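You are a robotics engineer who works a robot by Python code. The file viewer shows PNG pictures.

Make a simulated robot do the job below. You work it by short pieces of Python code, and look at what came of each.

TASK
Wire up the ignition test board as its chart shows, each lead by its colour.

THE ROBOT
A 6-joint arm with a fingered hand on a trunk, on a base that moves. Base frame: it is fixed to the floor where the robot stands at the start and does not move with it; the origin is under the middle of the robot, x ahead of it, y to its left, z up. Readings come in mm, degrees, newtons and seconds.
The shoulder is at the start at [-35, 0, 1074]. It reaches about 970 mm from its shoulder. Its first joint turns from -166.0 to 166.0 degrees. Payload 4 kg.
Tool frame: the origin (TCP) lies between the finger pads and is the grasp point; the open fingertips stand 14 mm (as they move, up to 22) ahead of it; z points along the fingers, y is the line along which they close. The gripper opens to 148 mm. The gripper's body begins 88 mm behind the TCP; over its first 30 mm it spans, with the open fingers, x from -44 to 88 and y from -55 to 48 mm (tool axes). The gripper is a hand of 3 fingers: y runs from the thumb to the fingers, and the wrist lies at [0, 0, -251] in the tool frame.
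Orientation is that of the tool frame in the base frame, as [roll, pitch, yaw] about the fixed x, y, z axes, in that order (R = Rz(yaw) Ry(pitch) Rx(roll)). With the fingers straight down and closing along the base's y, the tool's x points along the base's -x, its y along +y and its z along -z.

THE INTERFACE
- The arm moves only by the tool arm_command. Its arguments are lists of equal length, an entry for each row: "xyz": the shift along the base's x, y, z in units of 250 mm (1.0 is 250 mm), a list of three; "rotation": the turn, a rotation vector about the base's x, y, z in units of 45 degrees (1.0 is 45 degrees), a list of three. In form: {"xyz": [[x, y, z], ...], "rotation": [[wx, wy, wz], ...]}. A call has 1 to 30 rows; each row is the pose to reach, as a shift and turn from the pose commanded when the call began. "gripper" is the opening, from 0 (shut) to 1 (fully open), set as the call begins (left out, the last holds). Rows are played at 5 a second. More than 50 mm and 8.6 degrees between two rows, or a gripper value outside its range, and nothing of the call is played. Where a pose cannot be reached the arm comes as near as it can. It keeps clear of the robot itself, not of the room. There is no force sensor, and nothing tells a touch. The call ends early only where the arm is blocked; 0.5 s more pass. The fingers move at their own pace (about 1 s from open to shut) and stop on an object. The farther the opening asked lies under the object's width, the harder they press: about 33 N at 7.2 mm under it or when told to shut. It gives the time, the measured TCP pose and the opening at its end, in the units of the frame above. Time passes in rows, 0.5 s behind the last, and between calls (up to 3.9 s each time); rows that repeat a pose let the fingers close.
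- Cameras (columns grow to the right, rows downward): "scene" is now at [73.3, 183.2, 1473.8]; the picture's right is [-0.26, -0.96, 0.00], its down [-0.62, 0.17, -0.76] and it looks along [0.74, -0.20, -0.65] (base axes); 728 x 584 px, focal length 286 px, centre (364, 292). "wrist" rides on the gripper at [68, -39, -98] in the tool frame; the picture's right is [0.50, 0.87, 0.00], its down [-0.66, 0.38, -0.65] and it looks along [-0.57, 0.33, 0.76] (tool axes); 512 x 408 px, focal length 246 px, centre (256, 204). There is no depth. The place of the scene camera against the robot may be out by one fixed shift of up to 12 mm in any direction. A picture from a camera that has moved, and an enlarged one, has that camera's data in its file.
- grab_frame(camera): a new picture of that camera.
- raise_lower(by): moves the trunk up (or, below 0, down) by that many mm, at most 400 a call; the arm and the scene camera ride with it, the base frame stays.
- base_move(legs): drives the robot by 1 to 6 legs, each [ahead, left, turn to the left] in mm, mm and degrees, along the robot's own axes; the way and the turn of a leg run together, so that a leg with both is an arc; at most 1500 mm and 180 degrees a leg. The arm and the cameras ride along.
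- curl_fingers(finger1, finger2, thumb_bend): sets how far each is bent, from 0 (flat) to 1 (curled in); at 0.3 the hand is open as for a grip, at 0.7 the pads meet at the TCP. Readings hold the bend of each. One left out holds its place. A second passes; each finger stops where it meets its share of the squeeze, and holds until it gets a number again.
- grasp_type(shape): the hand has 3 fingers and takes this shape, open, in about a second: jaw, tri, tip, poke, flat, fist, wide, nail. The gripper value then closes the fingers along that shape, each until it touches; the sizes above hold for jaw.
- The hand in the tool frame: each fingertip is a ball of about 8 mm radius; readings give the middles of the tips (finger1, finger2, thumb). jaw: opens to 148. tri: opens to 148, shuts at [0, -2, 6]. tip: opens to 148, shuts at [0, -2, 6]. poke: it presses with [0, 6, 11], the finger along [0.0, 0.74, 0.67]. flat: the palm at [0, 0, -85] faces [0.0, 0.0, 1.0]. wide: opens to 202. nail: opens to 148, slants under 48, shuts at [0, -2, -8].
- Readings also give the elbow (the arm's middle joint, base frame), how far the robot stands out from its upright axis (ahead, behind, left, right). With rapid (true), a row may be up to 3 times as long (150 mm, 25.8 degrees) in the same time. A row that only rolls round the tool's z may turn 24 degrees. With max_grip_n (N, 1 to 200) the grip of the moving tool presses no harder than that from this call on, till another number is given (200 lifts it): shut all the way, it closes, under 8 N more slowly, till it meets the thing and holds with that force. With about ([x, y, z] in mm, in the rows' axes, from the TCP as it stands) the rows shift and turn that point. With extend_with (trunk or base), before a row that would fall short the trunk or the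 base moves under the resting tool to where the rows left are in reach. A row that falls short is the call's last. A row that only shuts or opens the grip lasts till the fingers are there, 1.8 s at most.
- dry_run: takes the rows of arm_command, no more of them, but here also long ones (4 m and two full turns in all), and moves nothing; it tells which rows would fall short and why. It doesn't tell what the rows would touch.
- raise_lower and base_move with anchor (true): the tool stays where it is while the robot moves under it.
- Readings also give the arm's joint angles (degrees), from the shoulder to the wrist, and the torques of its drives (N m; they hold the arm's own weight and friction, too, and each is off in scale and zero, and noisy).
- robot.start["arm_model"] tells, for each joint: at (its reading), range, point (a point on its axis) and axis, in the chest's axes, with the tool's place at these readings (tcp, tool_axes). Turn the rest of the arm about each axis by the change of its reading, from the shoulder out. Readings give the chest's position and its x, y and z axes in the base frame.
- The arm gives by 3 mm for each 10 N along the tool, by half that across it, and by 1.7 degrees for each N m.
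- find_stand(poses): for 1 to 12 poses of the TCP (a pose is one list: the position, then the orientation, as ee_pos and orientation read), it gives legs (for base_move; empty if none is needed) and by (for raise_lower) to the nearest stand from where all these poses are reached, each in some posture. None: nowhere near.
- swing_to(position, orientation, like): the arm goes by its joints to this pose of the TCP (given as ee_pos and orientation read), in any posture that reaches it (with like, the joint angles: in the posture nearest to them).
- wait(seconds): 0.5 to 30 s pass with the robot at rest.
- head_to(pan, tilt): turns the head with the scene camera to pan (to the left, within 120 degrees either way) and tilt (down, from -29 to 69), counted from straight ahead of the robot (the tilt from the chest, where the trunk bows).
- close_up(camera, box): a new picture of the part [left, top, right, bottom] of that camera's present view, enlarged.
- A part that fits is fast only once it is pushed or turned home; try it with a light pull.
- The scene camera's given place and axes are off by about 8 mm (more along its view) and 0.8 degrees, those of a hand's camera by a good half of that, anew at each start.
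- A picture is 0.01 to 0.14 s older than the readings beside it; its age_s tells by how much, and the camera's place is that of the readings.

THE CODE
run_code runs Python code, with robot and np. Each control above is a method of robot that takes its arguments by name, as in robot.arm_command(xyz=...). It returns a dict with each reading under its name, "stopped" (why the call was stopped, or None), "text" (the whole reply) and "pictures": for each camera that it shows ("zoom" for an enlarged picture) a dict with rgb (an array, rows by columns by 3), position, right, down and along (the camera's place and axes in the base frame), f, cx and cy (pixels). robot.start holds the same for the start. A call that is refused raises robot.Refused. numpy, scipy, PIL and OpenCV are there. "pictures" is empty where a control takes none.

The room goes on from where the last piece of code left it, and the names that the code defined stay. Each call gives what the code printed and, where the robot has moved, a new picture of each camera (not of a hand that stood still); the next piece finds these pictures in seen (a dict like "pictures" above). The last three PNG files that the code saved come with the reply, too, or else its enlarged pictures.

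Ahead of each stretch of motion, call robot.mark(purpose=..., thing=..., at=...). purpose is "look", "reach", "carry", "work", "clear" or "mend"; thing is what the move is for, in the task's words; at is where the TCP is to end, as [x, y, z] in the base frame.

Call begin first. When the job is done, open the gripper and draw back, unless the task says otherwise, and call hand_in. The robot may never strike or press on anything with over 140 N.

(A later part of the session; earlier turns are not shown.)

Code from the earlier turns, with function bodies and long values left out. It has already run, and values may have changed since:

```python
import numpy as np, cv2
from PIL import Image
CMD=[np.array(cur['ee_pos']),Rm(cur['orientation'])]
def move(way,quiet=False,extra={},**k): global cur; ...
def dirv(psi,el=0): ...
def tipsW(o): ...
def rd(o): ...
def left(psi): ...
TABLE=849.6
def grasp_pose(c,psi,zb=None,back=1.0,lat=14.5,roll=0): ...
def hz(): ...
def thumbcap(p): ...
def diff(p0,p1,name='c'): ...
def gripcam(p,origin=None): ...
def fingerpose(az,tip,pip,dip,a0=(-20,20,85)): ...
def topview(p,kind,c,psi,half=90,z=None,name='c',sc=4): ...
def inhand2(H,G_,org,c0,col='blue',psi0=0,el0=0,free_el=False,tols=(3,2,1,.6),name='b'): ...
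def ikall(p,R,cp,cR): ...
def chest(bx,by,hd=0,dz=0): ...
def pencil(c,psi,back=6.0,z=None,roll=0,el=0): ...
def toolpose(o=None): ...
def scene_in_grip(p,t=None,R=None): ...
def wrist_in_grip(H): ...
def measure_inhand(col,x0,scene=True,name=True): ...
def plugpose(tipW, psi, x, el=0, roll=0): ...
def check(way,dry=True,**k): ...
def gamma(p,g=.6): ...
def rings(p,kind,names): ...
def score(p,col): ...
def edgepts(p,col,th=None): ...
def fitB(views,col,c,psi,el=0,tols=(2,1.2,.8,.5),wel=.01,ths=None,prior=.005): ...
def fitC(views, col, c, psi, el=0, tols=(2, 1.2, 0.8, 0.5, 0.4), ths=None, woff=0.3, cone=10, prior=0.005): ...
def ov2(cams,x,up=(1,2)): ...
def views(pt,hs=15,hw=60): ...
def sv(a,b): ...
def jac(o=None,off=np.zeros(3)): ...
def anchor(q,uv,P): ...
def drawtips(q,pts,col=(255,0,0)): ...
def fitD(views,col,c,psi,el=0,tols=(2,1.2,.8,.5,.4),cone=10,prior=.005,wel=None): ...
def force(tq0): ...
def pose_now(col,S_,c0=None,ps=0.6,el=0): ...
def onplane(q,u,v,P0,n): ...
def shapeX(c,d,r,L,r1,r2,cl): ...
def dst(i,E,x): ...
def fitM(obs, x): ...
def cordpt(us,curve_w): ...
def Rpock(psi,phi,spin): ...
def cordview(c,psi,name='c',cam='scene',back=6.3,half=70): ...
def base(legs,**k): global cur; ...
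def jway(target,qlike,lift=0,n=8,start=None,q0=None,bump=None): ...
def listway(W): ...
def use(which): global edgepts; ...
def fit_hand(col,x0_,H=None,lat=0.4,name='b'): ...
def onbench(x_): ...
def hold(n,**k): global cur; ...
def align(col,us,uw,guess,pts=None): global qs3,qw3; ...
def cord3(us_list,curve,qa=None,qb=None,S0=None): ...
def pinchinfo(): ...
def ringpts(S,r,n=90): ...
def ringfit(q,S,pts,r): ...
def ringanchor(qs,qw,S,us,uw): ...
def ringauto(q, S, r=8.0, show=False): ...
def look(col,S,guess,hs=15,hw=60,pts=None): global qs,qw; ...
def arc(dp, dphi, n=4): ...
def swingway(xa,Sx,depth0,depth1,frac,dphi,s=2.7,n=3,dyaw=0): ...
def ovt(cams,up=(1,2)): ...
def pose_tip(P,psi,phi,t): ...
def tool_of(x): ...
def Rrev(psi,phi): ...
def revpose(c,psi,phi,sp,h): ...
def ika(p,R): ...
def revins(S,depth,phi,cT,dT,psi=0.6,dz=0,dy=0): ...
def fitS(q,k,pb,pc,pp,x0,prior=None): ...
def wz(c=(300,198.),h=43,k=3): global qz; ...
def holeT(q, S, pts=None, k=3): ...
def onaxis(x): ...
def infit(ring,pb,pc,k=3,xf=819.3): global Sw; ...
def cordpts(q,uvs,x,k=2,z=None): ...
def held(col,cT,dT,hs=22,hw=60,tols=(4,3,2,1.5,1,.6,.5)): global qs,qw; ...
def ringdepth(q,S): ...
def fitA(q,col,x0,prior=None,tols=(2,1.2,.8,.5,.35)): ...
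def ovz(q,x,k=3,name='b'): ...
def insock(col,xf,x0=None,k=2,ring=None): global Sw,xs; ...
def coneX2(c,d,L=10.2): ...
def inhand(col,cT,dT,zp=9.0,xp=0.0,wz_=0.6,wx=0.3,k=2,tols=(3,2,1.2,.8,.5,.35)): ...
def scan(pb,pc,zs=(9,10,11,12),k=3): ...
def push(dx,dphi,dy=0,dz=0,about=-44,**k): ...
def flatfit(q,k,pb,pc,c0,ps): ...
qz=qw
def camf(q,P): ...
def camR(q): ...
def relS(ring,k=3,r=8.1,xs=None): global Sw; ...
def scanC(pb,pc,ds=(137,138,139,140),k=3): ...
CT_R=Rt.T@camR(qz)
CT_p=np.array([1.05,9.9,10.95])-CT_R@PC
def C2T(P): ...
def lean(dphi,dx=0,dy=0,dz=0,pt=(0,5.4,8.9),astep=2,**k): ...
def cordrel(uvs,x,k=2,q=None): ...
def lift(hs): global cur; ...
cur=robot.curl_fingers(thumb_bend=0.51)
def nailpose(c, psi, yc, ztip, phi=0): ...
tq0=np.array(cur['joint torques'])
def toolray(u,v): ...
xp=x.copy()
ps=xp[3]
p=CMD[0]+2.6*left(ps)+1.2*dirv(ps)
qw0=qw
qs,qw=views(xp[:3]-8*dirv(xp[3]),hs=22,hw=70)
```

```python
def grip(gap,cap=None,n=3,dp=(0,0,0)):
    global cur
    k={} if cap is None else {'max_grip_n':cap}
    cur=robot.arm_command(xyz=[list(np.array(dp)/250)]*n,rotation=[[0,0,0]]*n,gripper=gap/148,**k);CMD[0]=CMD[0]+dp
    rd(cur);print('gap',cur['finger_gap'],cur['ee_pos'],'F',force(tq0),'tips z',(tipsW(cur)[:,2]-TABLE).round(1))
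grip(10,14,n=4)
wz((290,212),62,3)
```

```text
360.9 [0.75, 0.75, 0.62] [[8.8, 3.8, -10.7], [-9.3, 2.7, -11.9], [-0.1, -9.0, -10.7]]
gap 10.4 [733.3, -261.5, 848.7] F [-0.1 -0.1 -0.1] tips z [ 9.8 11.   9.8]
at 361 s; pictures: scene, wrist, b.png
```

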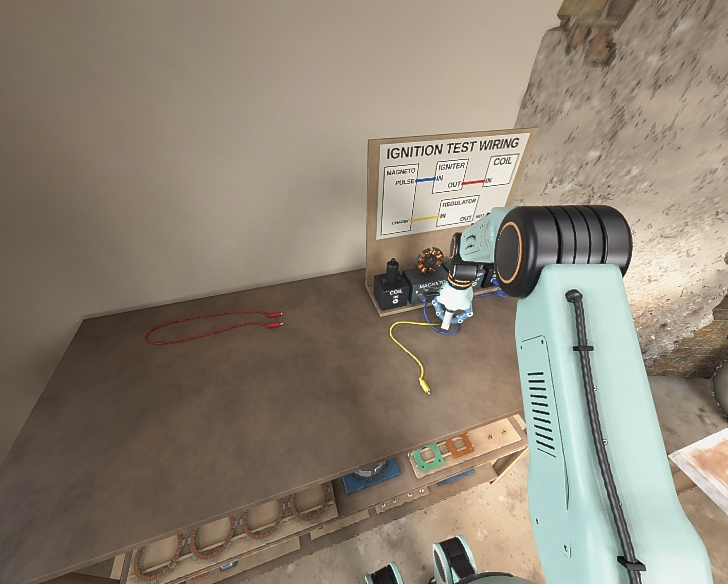

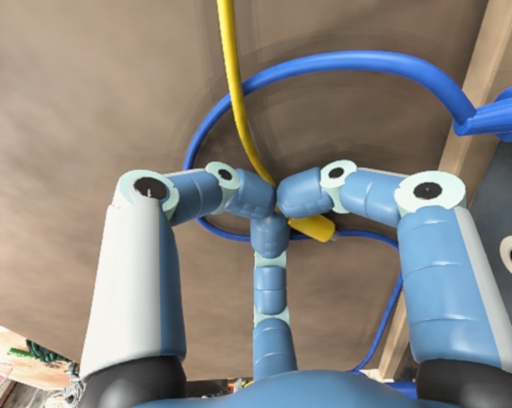

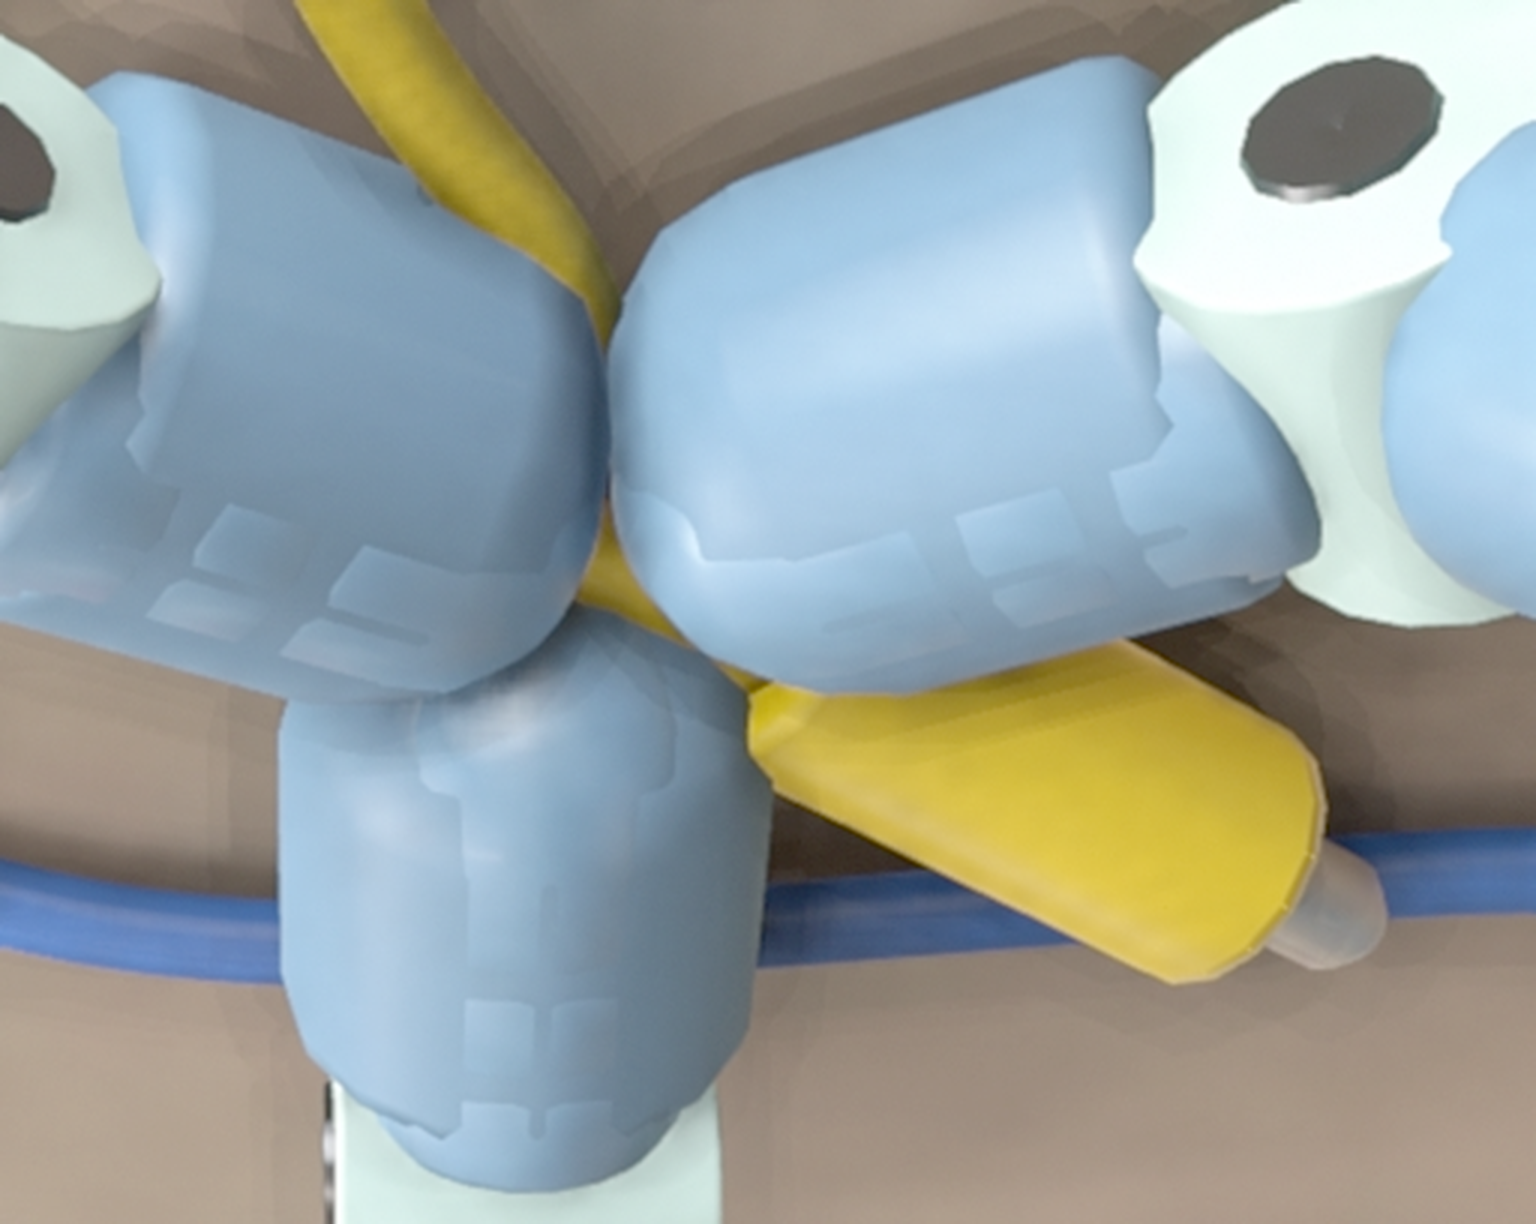

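```python
qz0=qz
robot.mark(purpose='carry',thing='yellow plug',at=[733,-262,860])
lift((1.5,3,5,8,12));print(cur['finger_gap'])
wz((290,212),62,3)
qs,_=views(xp[:3]+[0,0,8],hs=22,hw=70);Image.fromarray(gamma(qs)).save('a.png')
```

```text
362.4 [0.72, 0.72, 0.6] [[10.8, 6.0, -7.3], [-11.1, 6.8, -7.7], [-0.3, -12.3, -8.2]]
[732.7, -261.9, 860.6] F [-0.2 -0.4  0.5]
[[ 744.44 -258.02   18.28]
 [ 730.18 -274.66   18.72]
 [ 723.47 -253.77   19.2 ]]
10.3
at 362 s; pictures: scene, wrist, b.png, a.png
```

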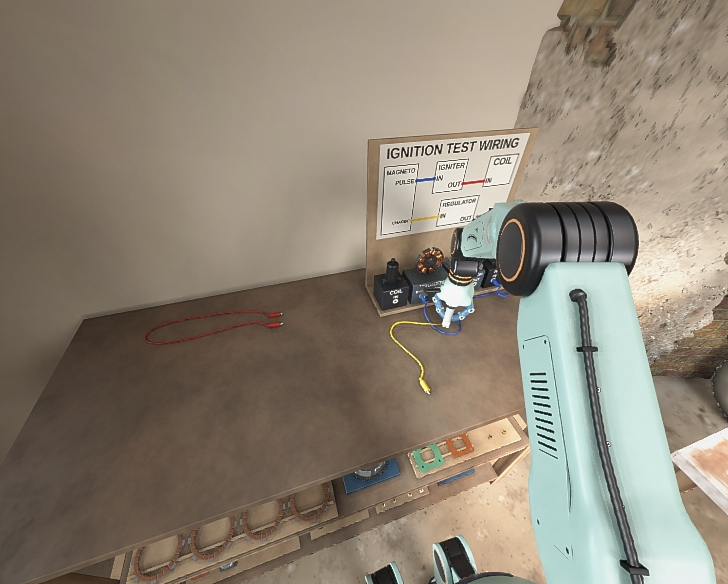

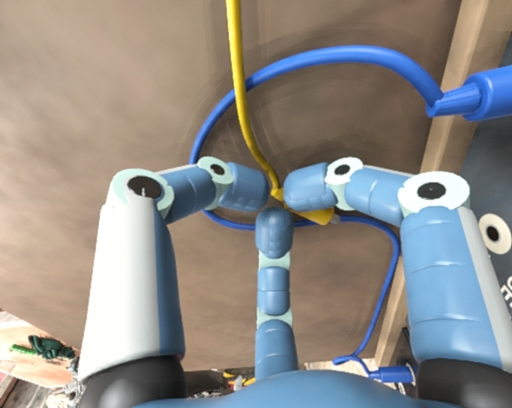

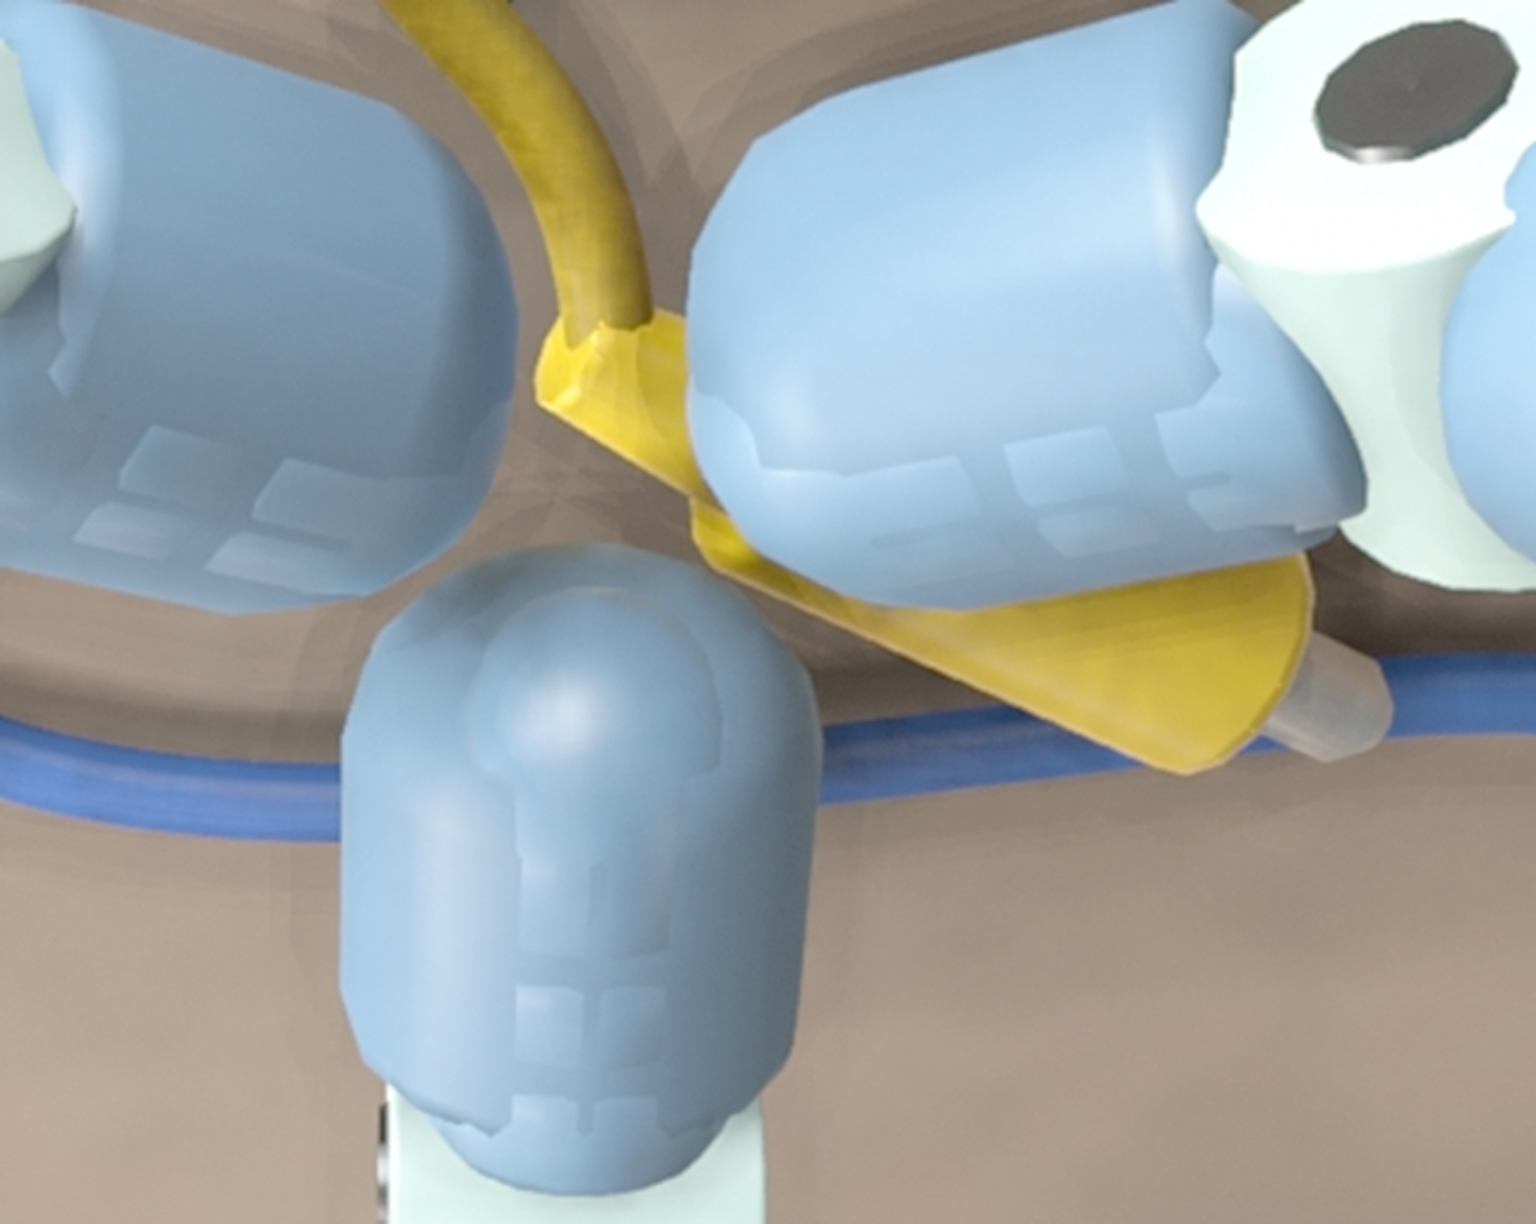

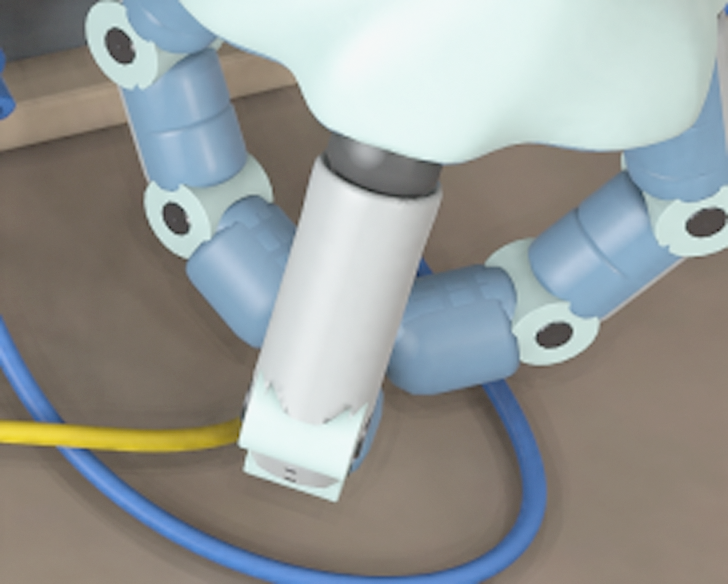

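```python
pb=[(690,505),(695,548),(715,572),(850,632),(1000,696),(1100,741),(1160,770),(1195,773),(1235,755),(1275,712),(1303,655),(1313,598),(1300,555)]
pc=[(536,375),(540,402),(610,446),(680,490),(660,309)]
x=flatfit(qz,3,pb,pc,[748,-277],-42);xp=x.copy()
cordrel([(300,802),(850,760),(1000,742)],x,k=3,q=qz)
robot.mark(purpose='mend',thing='yellow plug',at=[740,-270,878])
p,R=revpose(xp,xp[3]+2,9,-3.5,25)
o=move([(p,R)],step=5,astep=3,extra={'gripper':22/148})
cur=robot.curl_fingers(finger1=0.648,finger2=0.648,thumb_bend=0.612);rd(cur)
qs,qw=views(xp[:3]-5*dirv(xp[3]),hs=22,hw=60); sv(qs,qw)
```

```text
[ 750.31 -277.09  856.09  -41.83    0.  ] 0.16
plug in tool [ 0.78 23.24  4.51] [ 0.02  1.   -0.  ] tip above bench 6.494405642972083
[ 714.5 -290.7  852. ] along -17.7 left -34.0
[ 742.2 -293.4  852. ] along 4.8 left -17.6
[ 749.6 -293.7  852. ] along 10.6 left -12.8
t 364.1 pos [740.7, -269.3, 880.6] err [-0.36  0.07  1.28] aerr [-0.08  0.06  0.23] 
 q [21.2, 35.2, 0.0, 84.7, 0.7, 42.5, 18.8] tips [[16.0, 8.7, -7.7], [-16.4, 11.0, -8.2], [-0.2, -18.7, -7.3]] [0.7, 0.7, 0.57] base [200.5, -43.6, 0.4] chest [135.7, -42.1, 1079.1]
365.4 [0.71, 0.71, 0.62] [[8.8, 4.9, -1.0], [-9.3, 6.1, -2.2], [0.1, -14.7, -4.3]]
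at 365 s; pictures: scene, wrist, a.png, b.png
```

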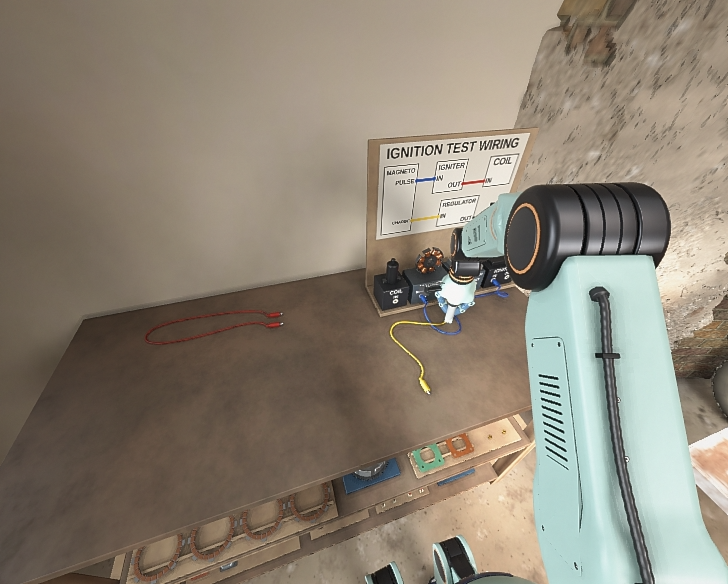

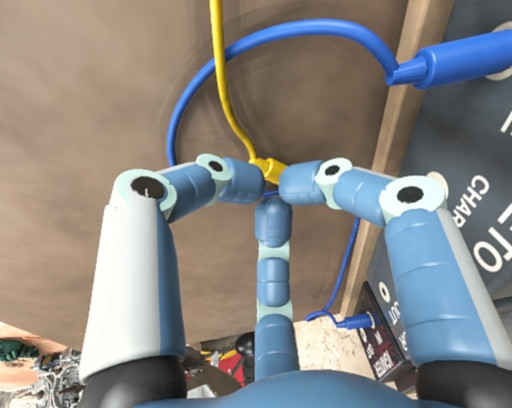

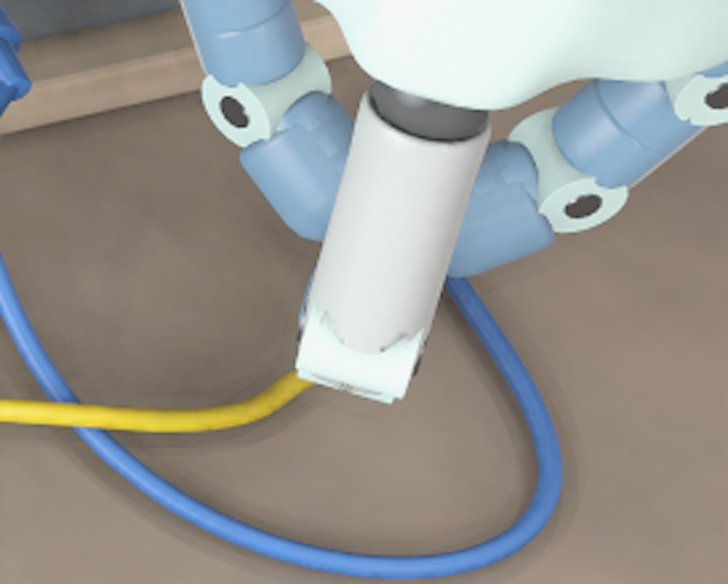

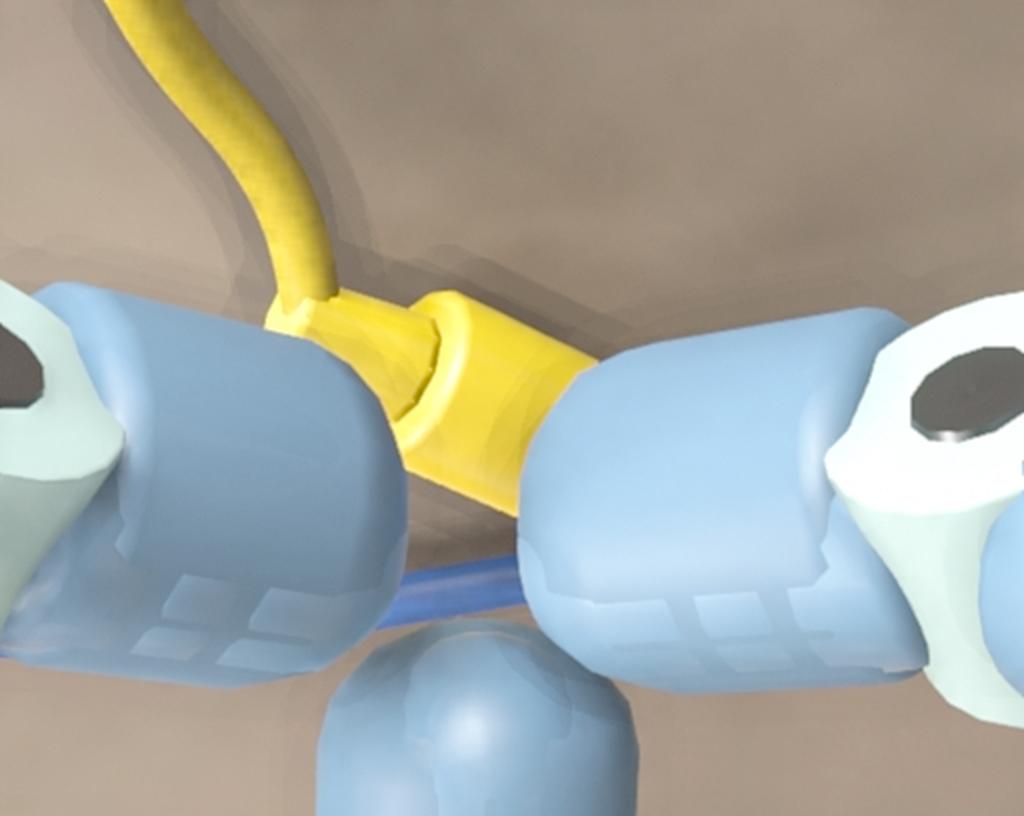

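```python
p,R=revpose(xp,xp[3]+2,9,-3.5,19.5)
robot.mark(purpose='reach',thing='yellow plug',at=[741,-269,865])
o=move([(p-[0,0,0.6],R)],step=1.2,extra={'max_grip_n':14});rd(cur)
tq0=np.array(cur['joint torques']);print(tipsW(cur)-[0,0,TABLE])
qs,qw=views(xp[:3]-5*dirv(xp[3]),hs=22,hw=60); sv(qs,qw)
```

```text
t 367.0 pos [740.4, -269.9, 874.4] err [-0.66 -0.53  1.18] aerr [-0.08  0.06  0.13] 
 q [21.2, 35.8, 0.0, 84.9, 0.7, 41.9, 18.9] tips [[17.6, 9.8, 6.3], [-16.5, 9.1, 6.1], [-0.1, -24.6, 5.5]] [0.64, 0.64, 0.61] base [200.5, -43.6, 0.4] chest [135.6, -42.1, 1079.1]
367.0 [0.64, 0.64, 0.61] [[17.6, 9.8, 6.3], [-16.5, 9.1, 6.1], [-0.1, -24.6, 5.5]]
[[ 759.84 -263.18   20.08]
 [ 737.5  -288.95   20.23]
 [ 722.29 -255.02   15.52]]
at 367 s; pictures: scene, wrist, a.png, b.png
```

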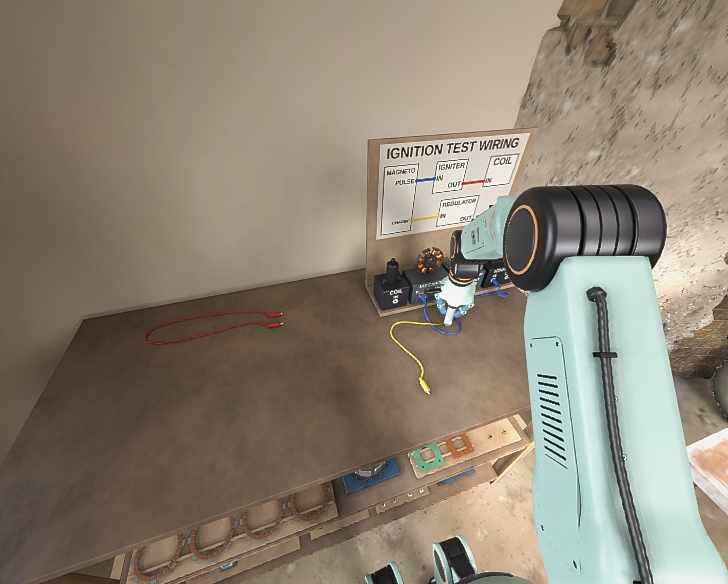

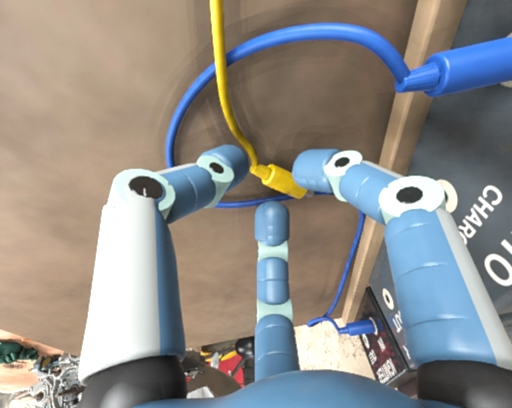

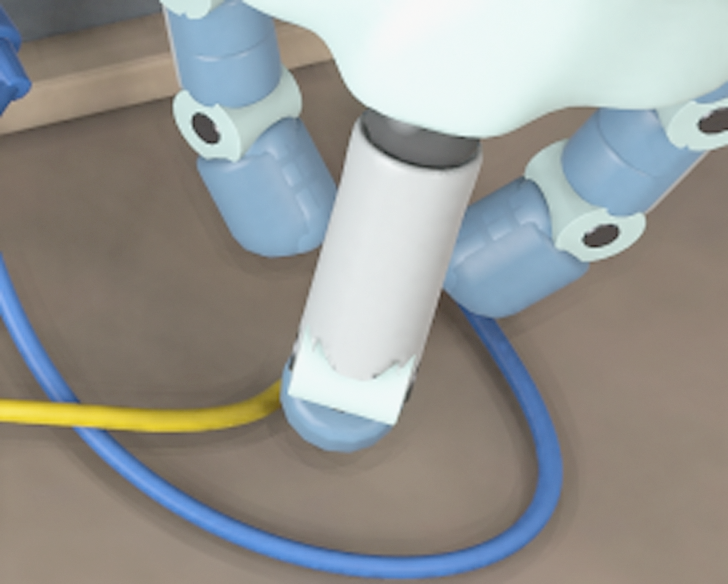

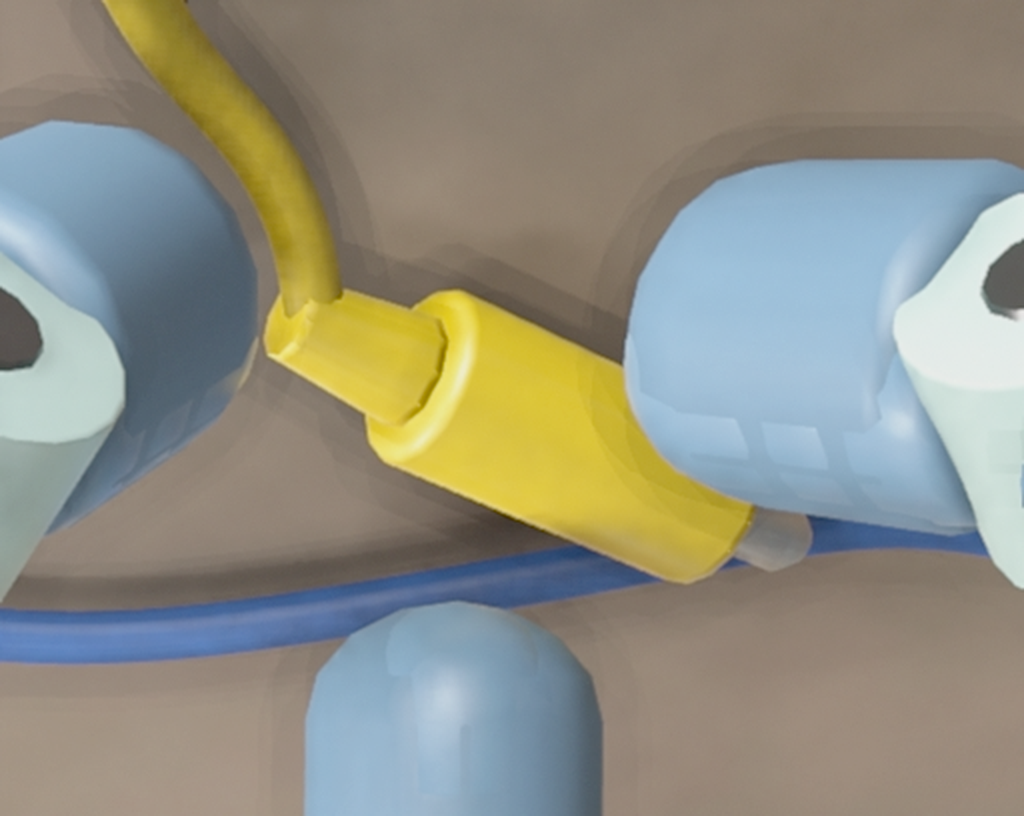

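```python
pb=[(367,420),(371,447),(388,463),(470,499),(560,538),(630,567),(668,581),(692,582),(722,563),(745,528),(620,366),(540,327),(468,294),(445,291),(422,301)]
pc=[(265,330),(268,355),(320,386),(360,409),(348,290),(400,305)]
x=flatfit(qw,2,pb,pc,xp[:2],xp[3]);xp=x.copy()
cordrel([(200,631),(330,612),(500,583)],x)
T=CT_p+CT_R@camf(qw,x[:3]);print('C2T',T)
for f in tipsW(cur): print('tip along',(f-x[:3])@dirv(x[3]),'left',(f-x[:3])@left(x[3]))
```

```text
[ 749.96 -277.79  856.14  -42.21    0.26] 0.2
plug in tool [ 0.06  9.39 19.98] [-0.04  0.99  0.15] tip above bench 6.642337148174306
[ 721.2 -293.1  852. ] along -11.0 left -30.7
[ 731.3 -293.9  852. ] along -3.0 left -24.5
[ 744.6 -294.5  852. ] along 7.3 left -16.0
C2T [-0.53 10.2  20.89]
tip along -2.5006030093074423 left 17.467726532932716
tip along -1.7263163356998021 left -16.630934869070327
tip along -35.7923789885091 left -1.7195441434418675
at 367 s; pictures: none, as the robot has not moved
```

```python
p=CMD[0]+0.6*left(-42)+0.4*dirv(-42)
o=move([(p+[0,0,-8.5],Rrev(-41,9))],step=2.5);rd(cur);print('F',force(tq0));print(tipsW(cur)-[0,0,TABLE])
qs,qw=views(xp[:3]-5*dirv(xp[3]),hs=22,hw=60); sv(qs,qw)
```

```text
t 368.3 pos [740.0, -268.5, 868.1] err [-1.76  0.7   3.38] aerr [0.06 0.22 0.3 ] 
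 q [21.1, 36.5, 0.0, 84.6, 0.5, 41.7, 20.0] tips [[17.6, 9.8, 6.3], [-16.5, 9.1, 6.1], [-0.1, -24.6, 5.5]] [0.64, 0.64, 0.61] base [200.5, -43.6, 0.4] chest [136.2, -41.3, 1079.7]
368.3 [0.64, 0.64, 0.61] [[17.6, 9.8, 6.3], [-16.5, 9.1, 6.1], [-0.1, -24.6, 5.5]]
F [ 2.5 -0.1 -6.7]
[[ 759.54 -262.11   13.74]
 [ 736.76 -287.49   13.89]
 [ 722.13 -253.28    9.3 ]]
at 368 s; pictures: scene, wrist, a.png, b.png
```

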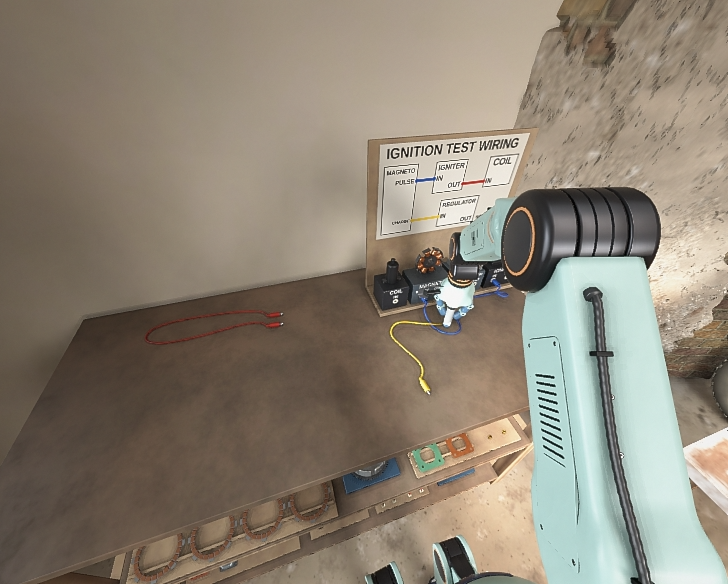

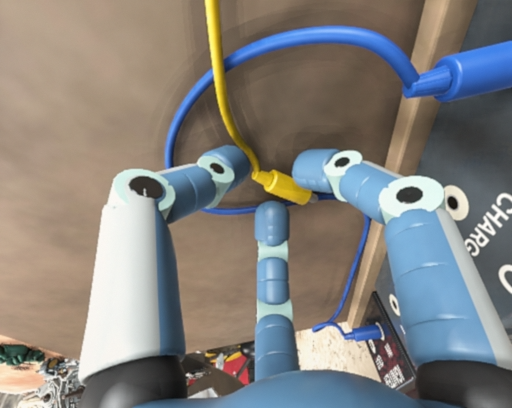

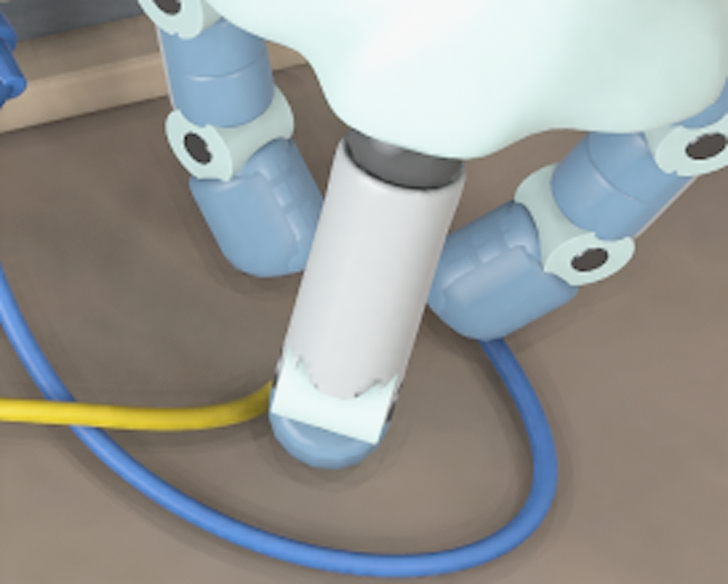

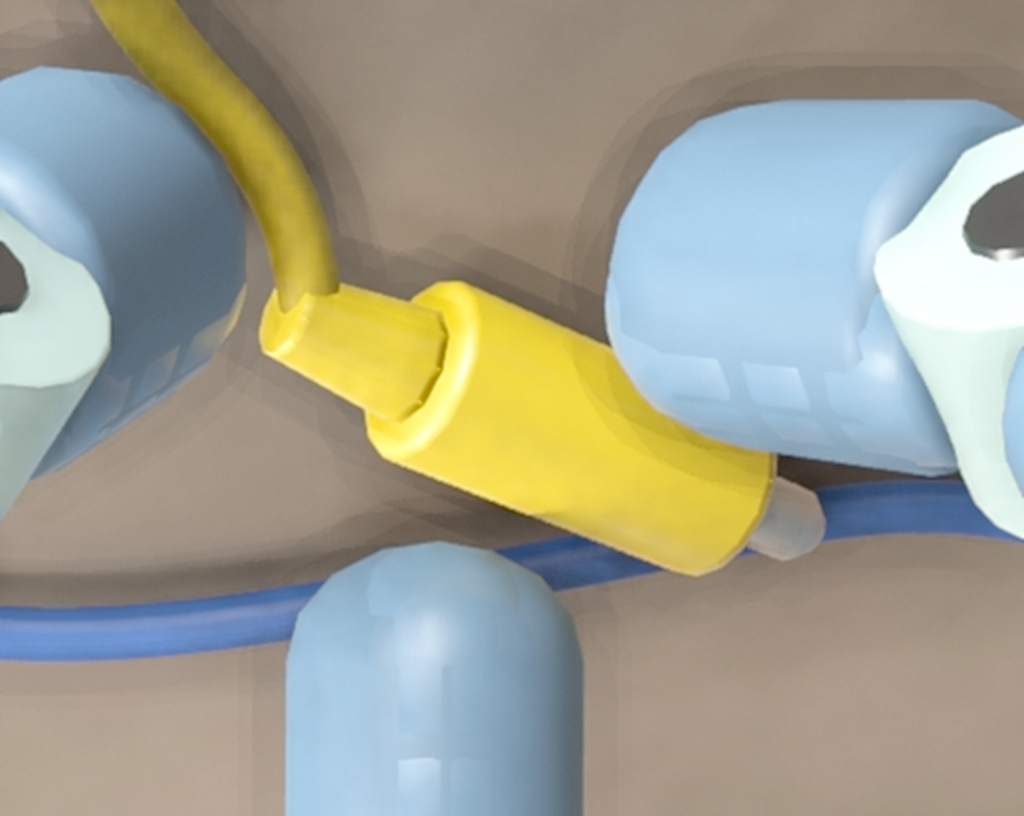

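```python
p,R=revpose(xp[:2]+0.8*left(-42)[:2],-41.5,0,-4.2,9.9);print(p)
o=move([(p+[0,0,1.6],Rrev(-41.5,3)),(p-[0,0,0.6],R)],step=2.5,astep=2.5);rd(cur);print('F',force(tq0));print(tipsW(cur)-[0,0,TABLE])
qs,qw=views(xp[:3]-5*dirv(xp[3]),hs=22,hw=60); sv(qs,qw)
r=fitD([qw],'yellow',xp[:3],xp[3],0,tols=(2,1,.6,.4),wel=.3);print(r,'cam',camf(qw,r[0][:3]),'C2T',CT_p+CT_R@camf(qw,r[0][:3]))
```

```text
[ 741.58 -269.31  865.5 ]
t 369.6 pos [742.3, -270.0, 866.1] err [ 0.72 -0.69  1.2 ] aerr [-0.07 -0.07 -0.  ] 
 q [22.3, 41.4, 0.0, 74.6, 4.4, 55.1, 17.2] tips [[17.6, 9.8, 6.3], [-16.5, 9.1, 6.1], [0.7, -25.3, 5.8]] [0.64, 0.64, 0.6] base [200.5, -43.6, 0.4] chest [135.9, -42.3, 1079.0]
369.6 [0.64, 0.64, 0.6] [[17.6, 9.8, 6.3], [-16.5, 9.1, 6.1], [0.7, -25.3, 5.8]]
F [-0.6  0.5  2.6]
[[ 761.31 -263.32   10.22]
 [ 738.19 -288.39   10.42]
 [ 723.82 -252.72   10.66]]
(array([ 749.61, -276.89,  856.88,  -42.08,   -0.12]), 0.1, [595]) cam [ 19.78  -5.34 138.37] C2T [ 0.73 12.17  8.91]
at 370 s; pictures: scene, wrist, a.png, b.png
```

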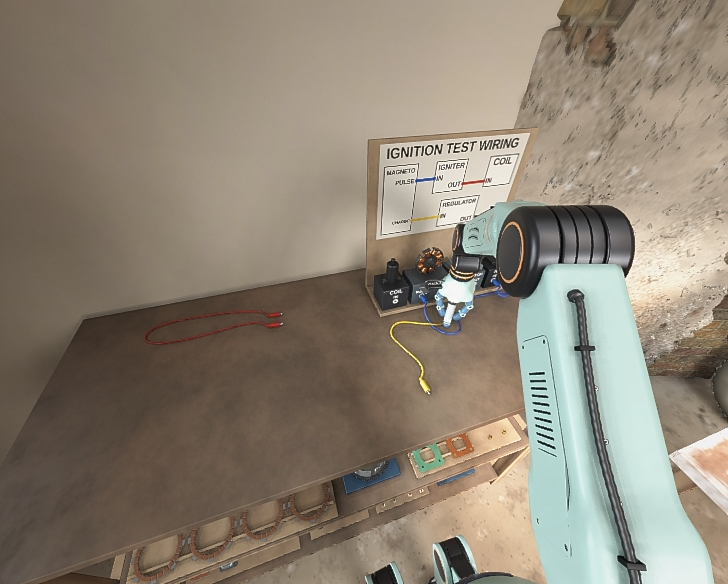

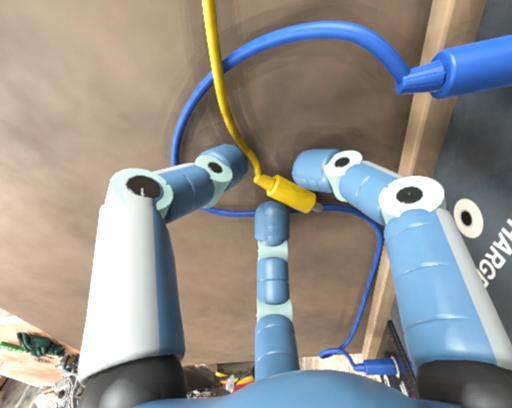

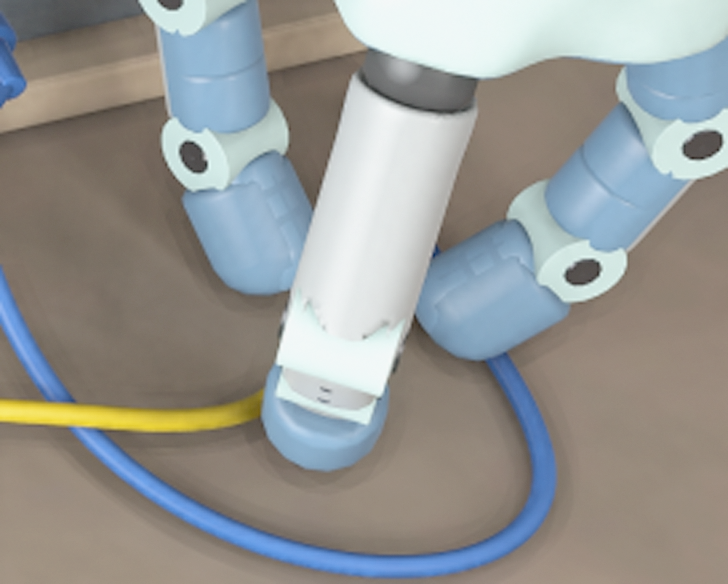

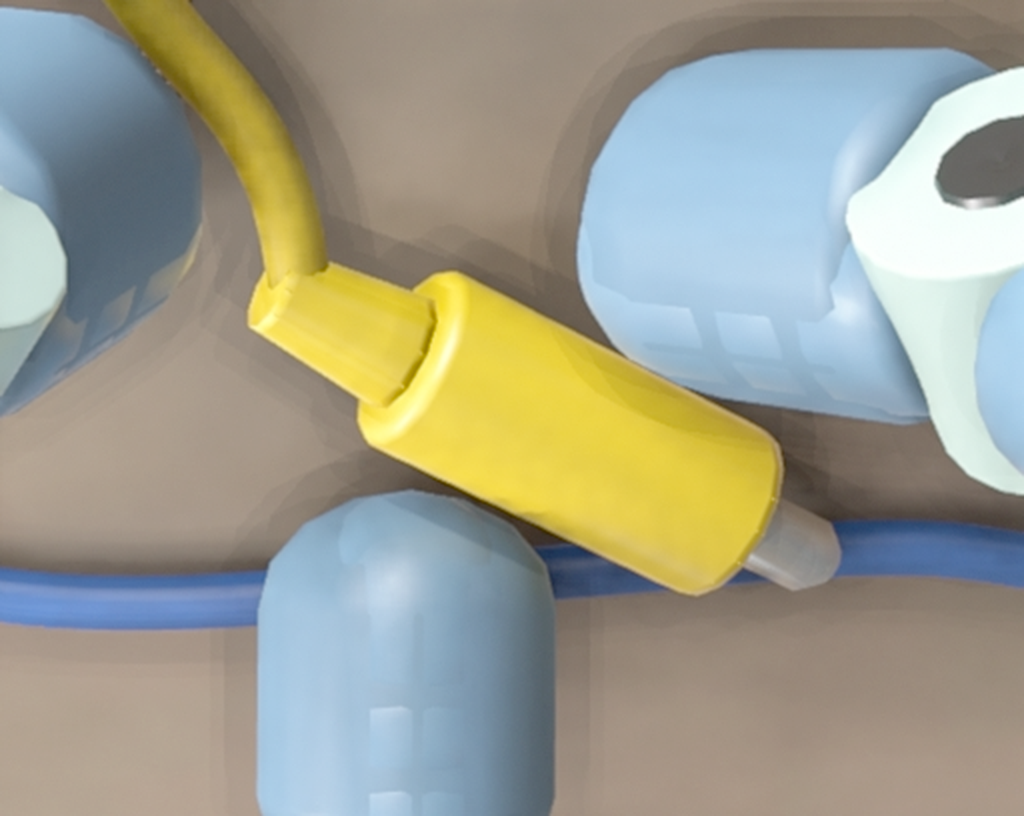

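```python
tq0=np.array(cur['joint torques'])
cur=robot.curl_fingers(finger1=0.679,finger2=0.679);rd(cur)
print(cur['ee_pos'],'F',force(tq0));print(tipsW(cur)-[0,0,TABLE])
wz((288,196),54,2);Image.open('b.png').save('a.png')
robot.mark(purpose='carry',thing='yellow plug',at=[742,-270,880])
lift((1.5,3,5,8,14))
wz((288,196),54,3)
```

```text
370.9 [0.66, 0.67, 0.6] [[12.7, 6.1, 6.9], [-11.0, 5.6, 7.2], [0.7, -25.3, 5.8]]
[742.4, -268.7, 865.8] F [ 0.1  0.1 -2.4]
[[ 755.41 -263.27    9.32]
 [ 739.3  -280.66    9.02]
 [ 723.96 -251.39   10.31]]
372.3 [0.67, 0.67, 0.6] [[12.2, 5.8, 6.7], [-11.0, 6.0, 5.7], [0.7, -25.3, 5.8]]
[741.3, -269.3, 879.8] F [-0.2 -0.3  0.7]
[[ 753.74 -264.01   23.51]
 [ 738.51 -281.52   24.51]
 [ 722.82 -252.02   24.36]]
at 372 s; pictures: scene, wrist, a.png, b.png
```

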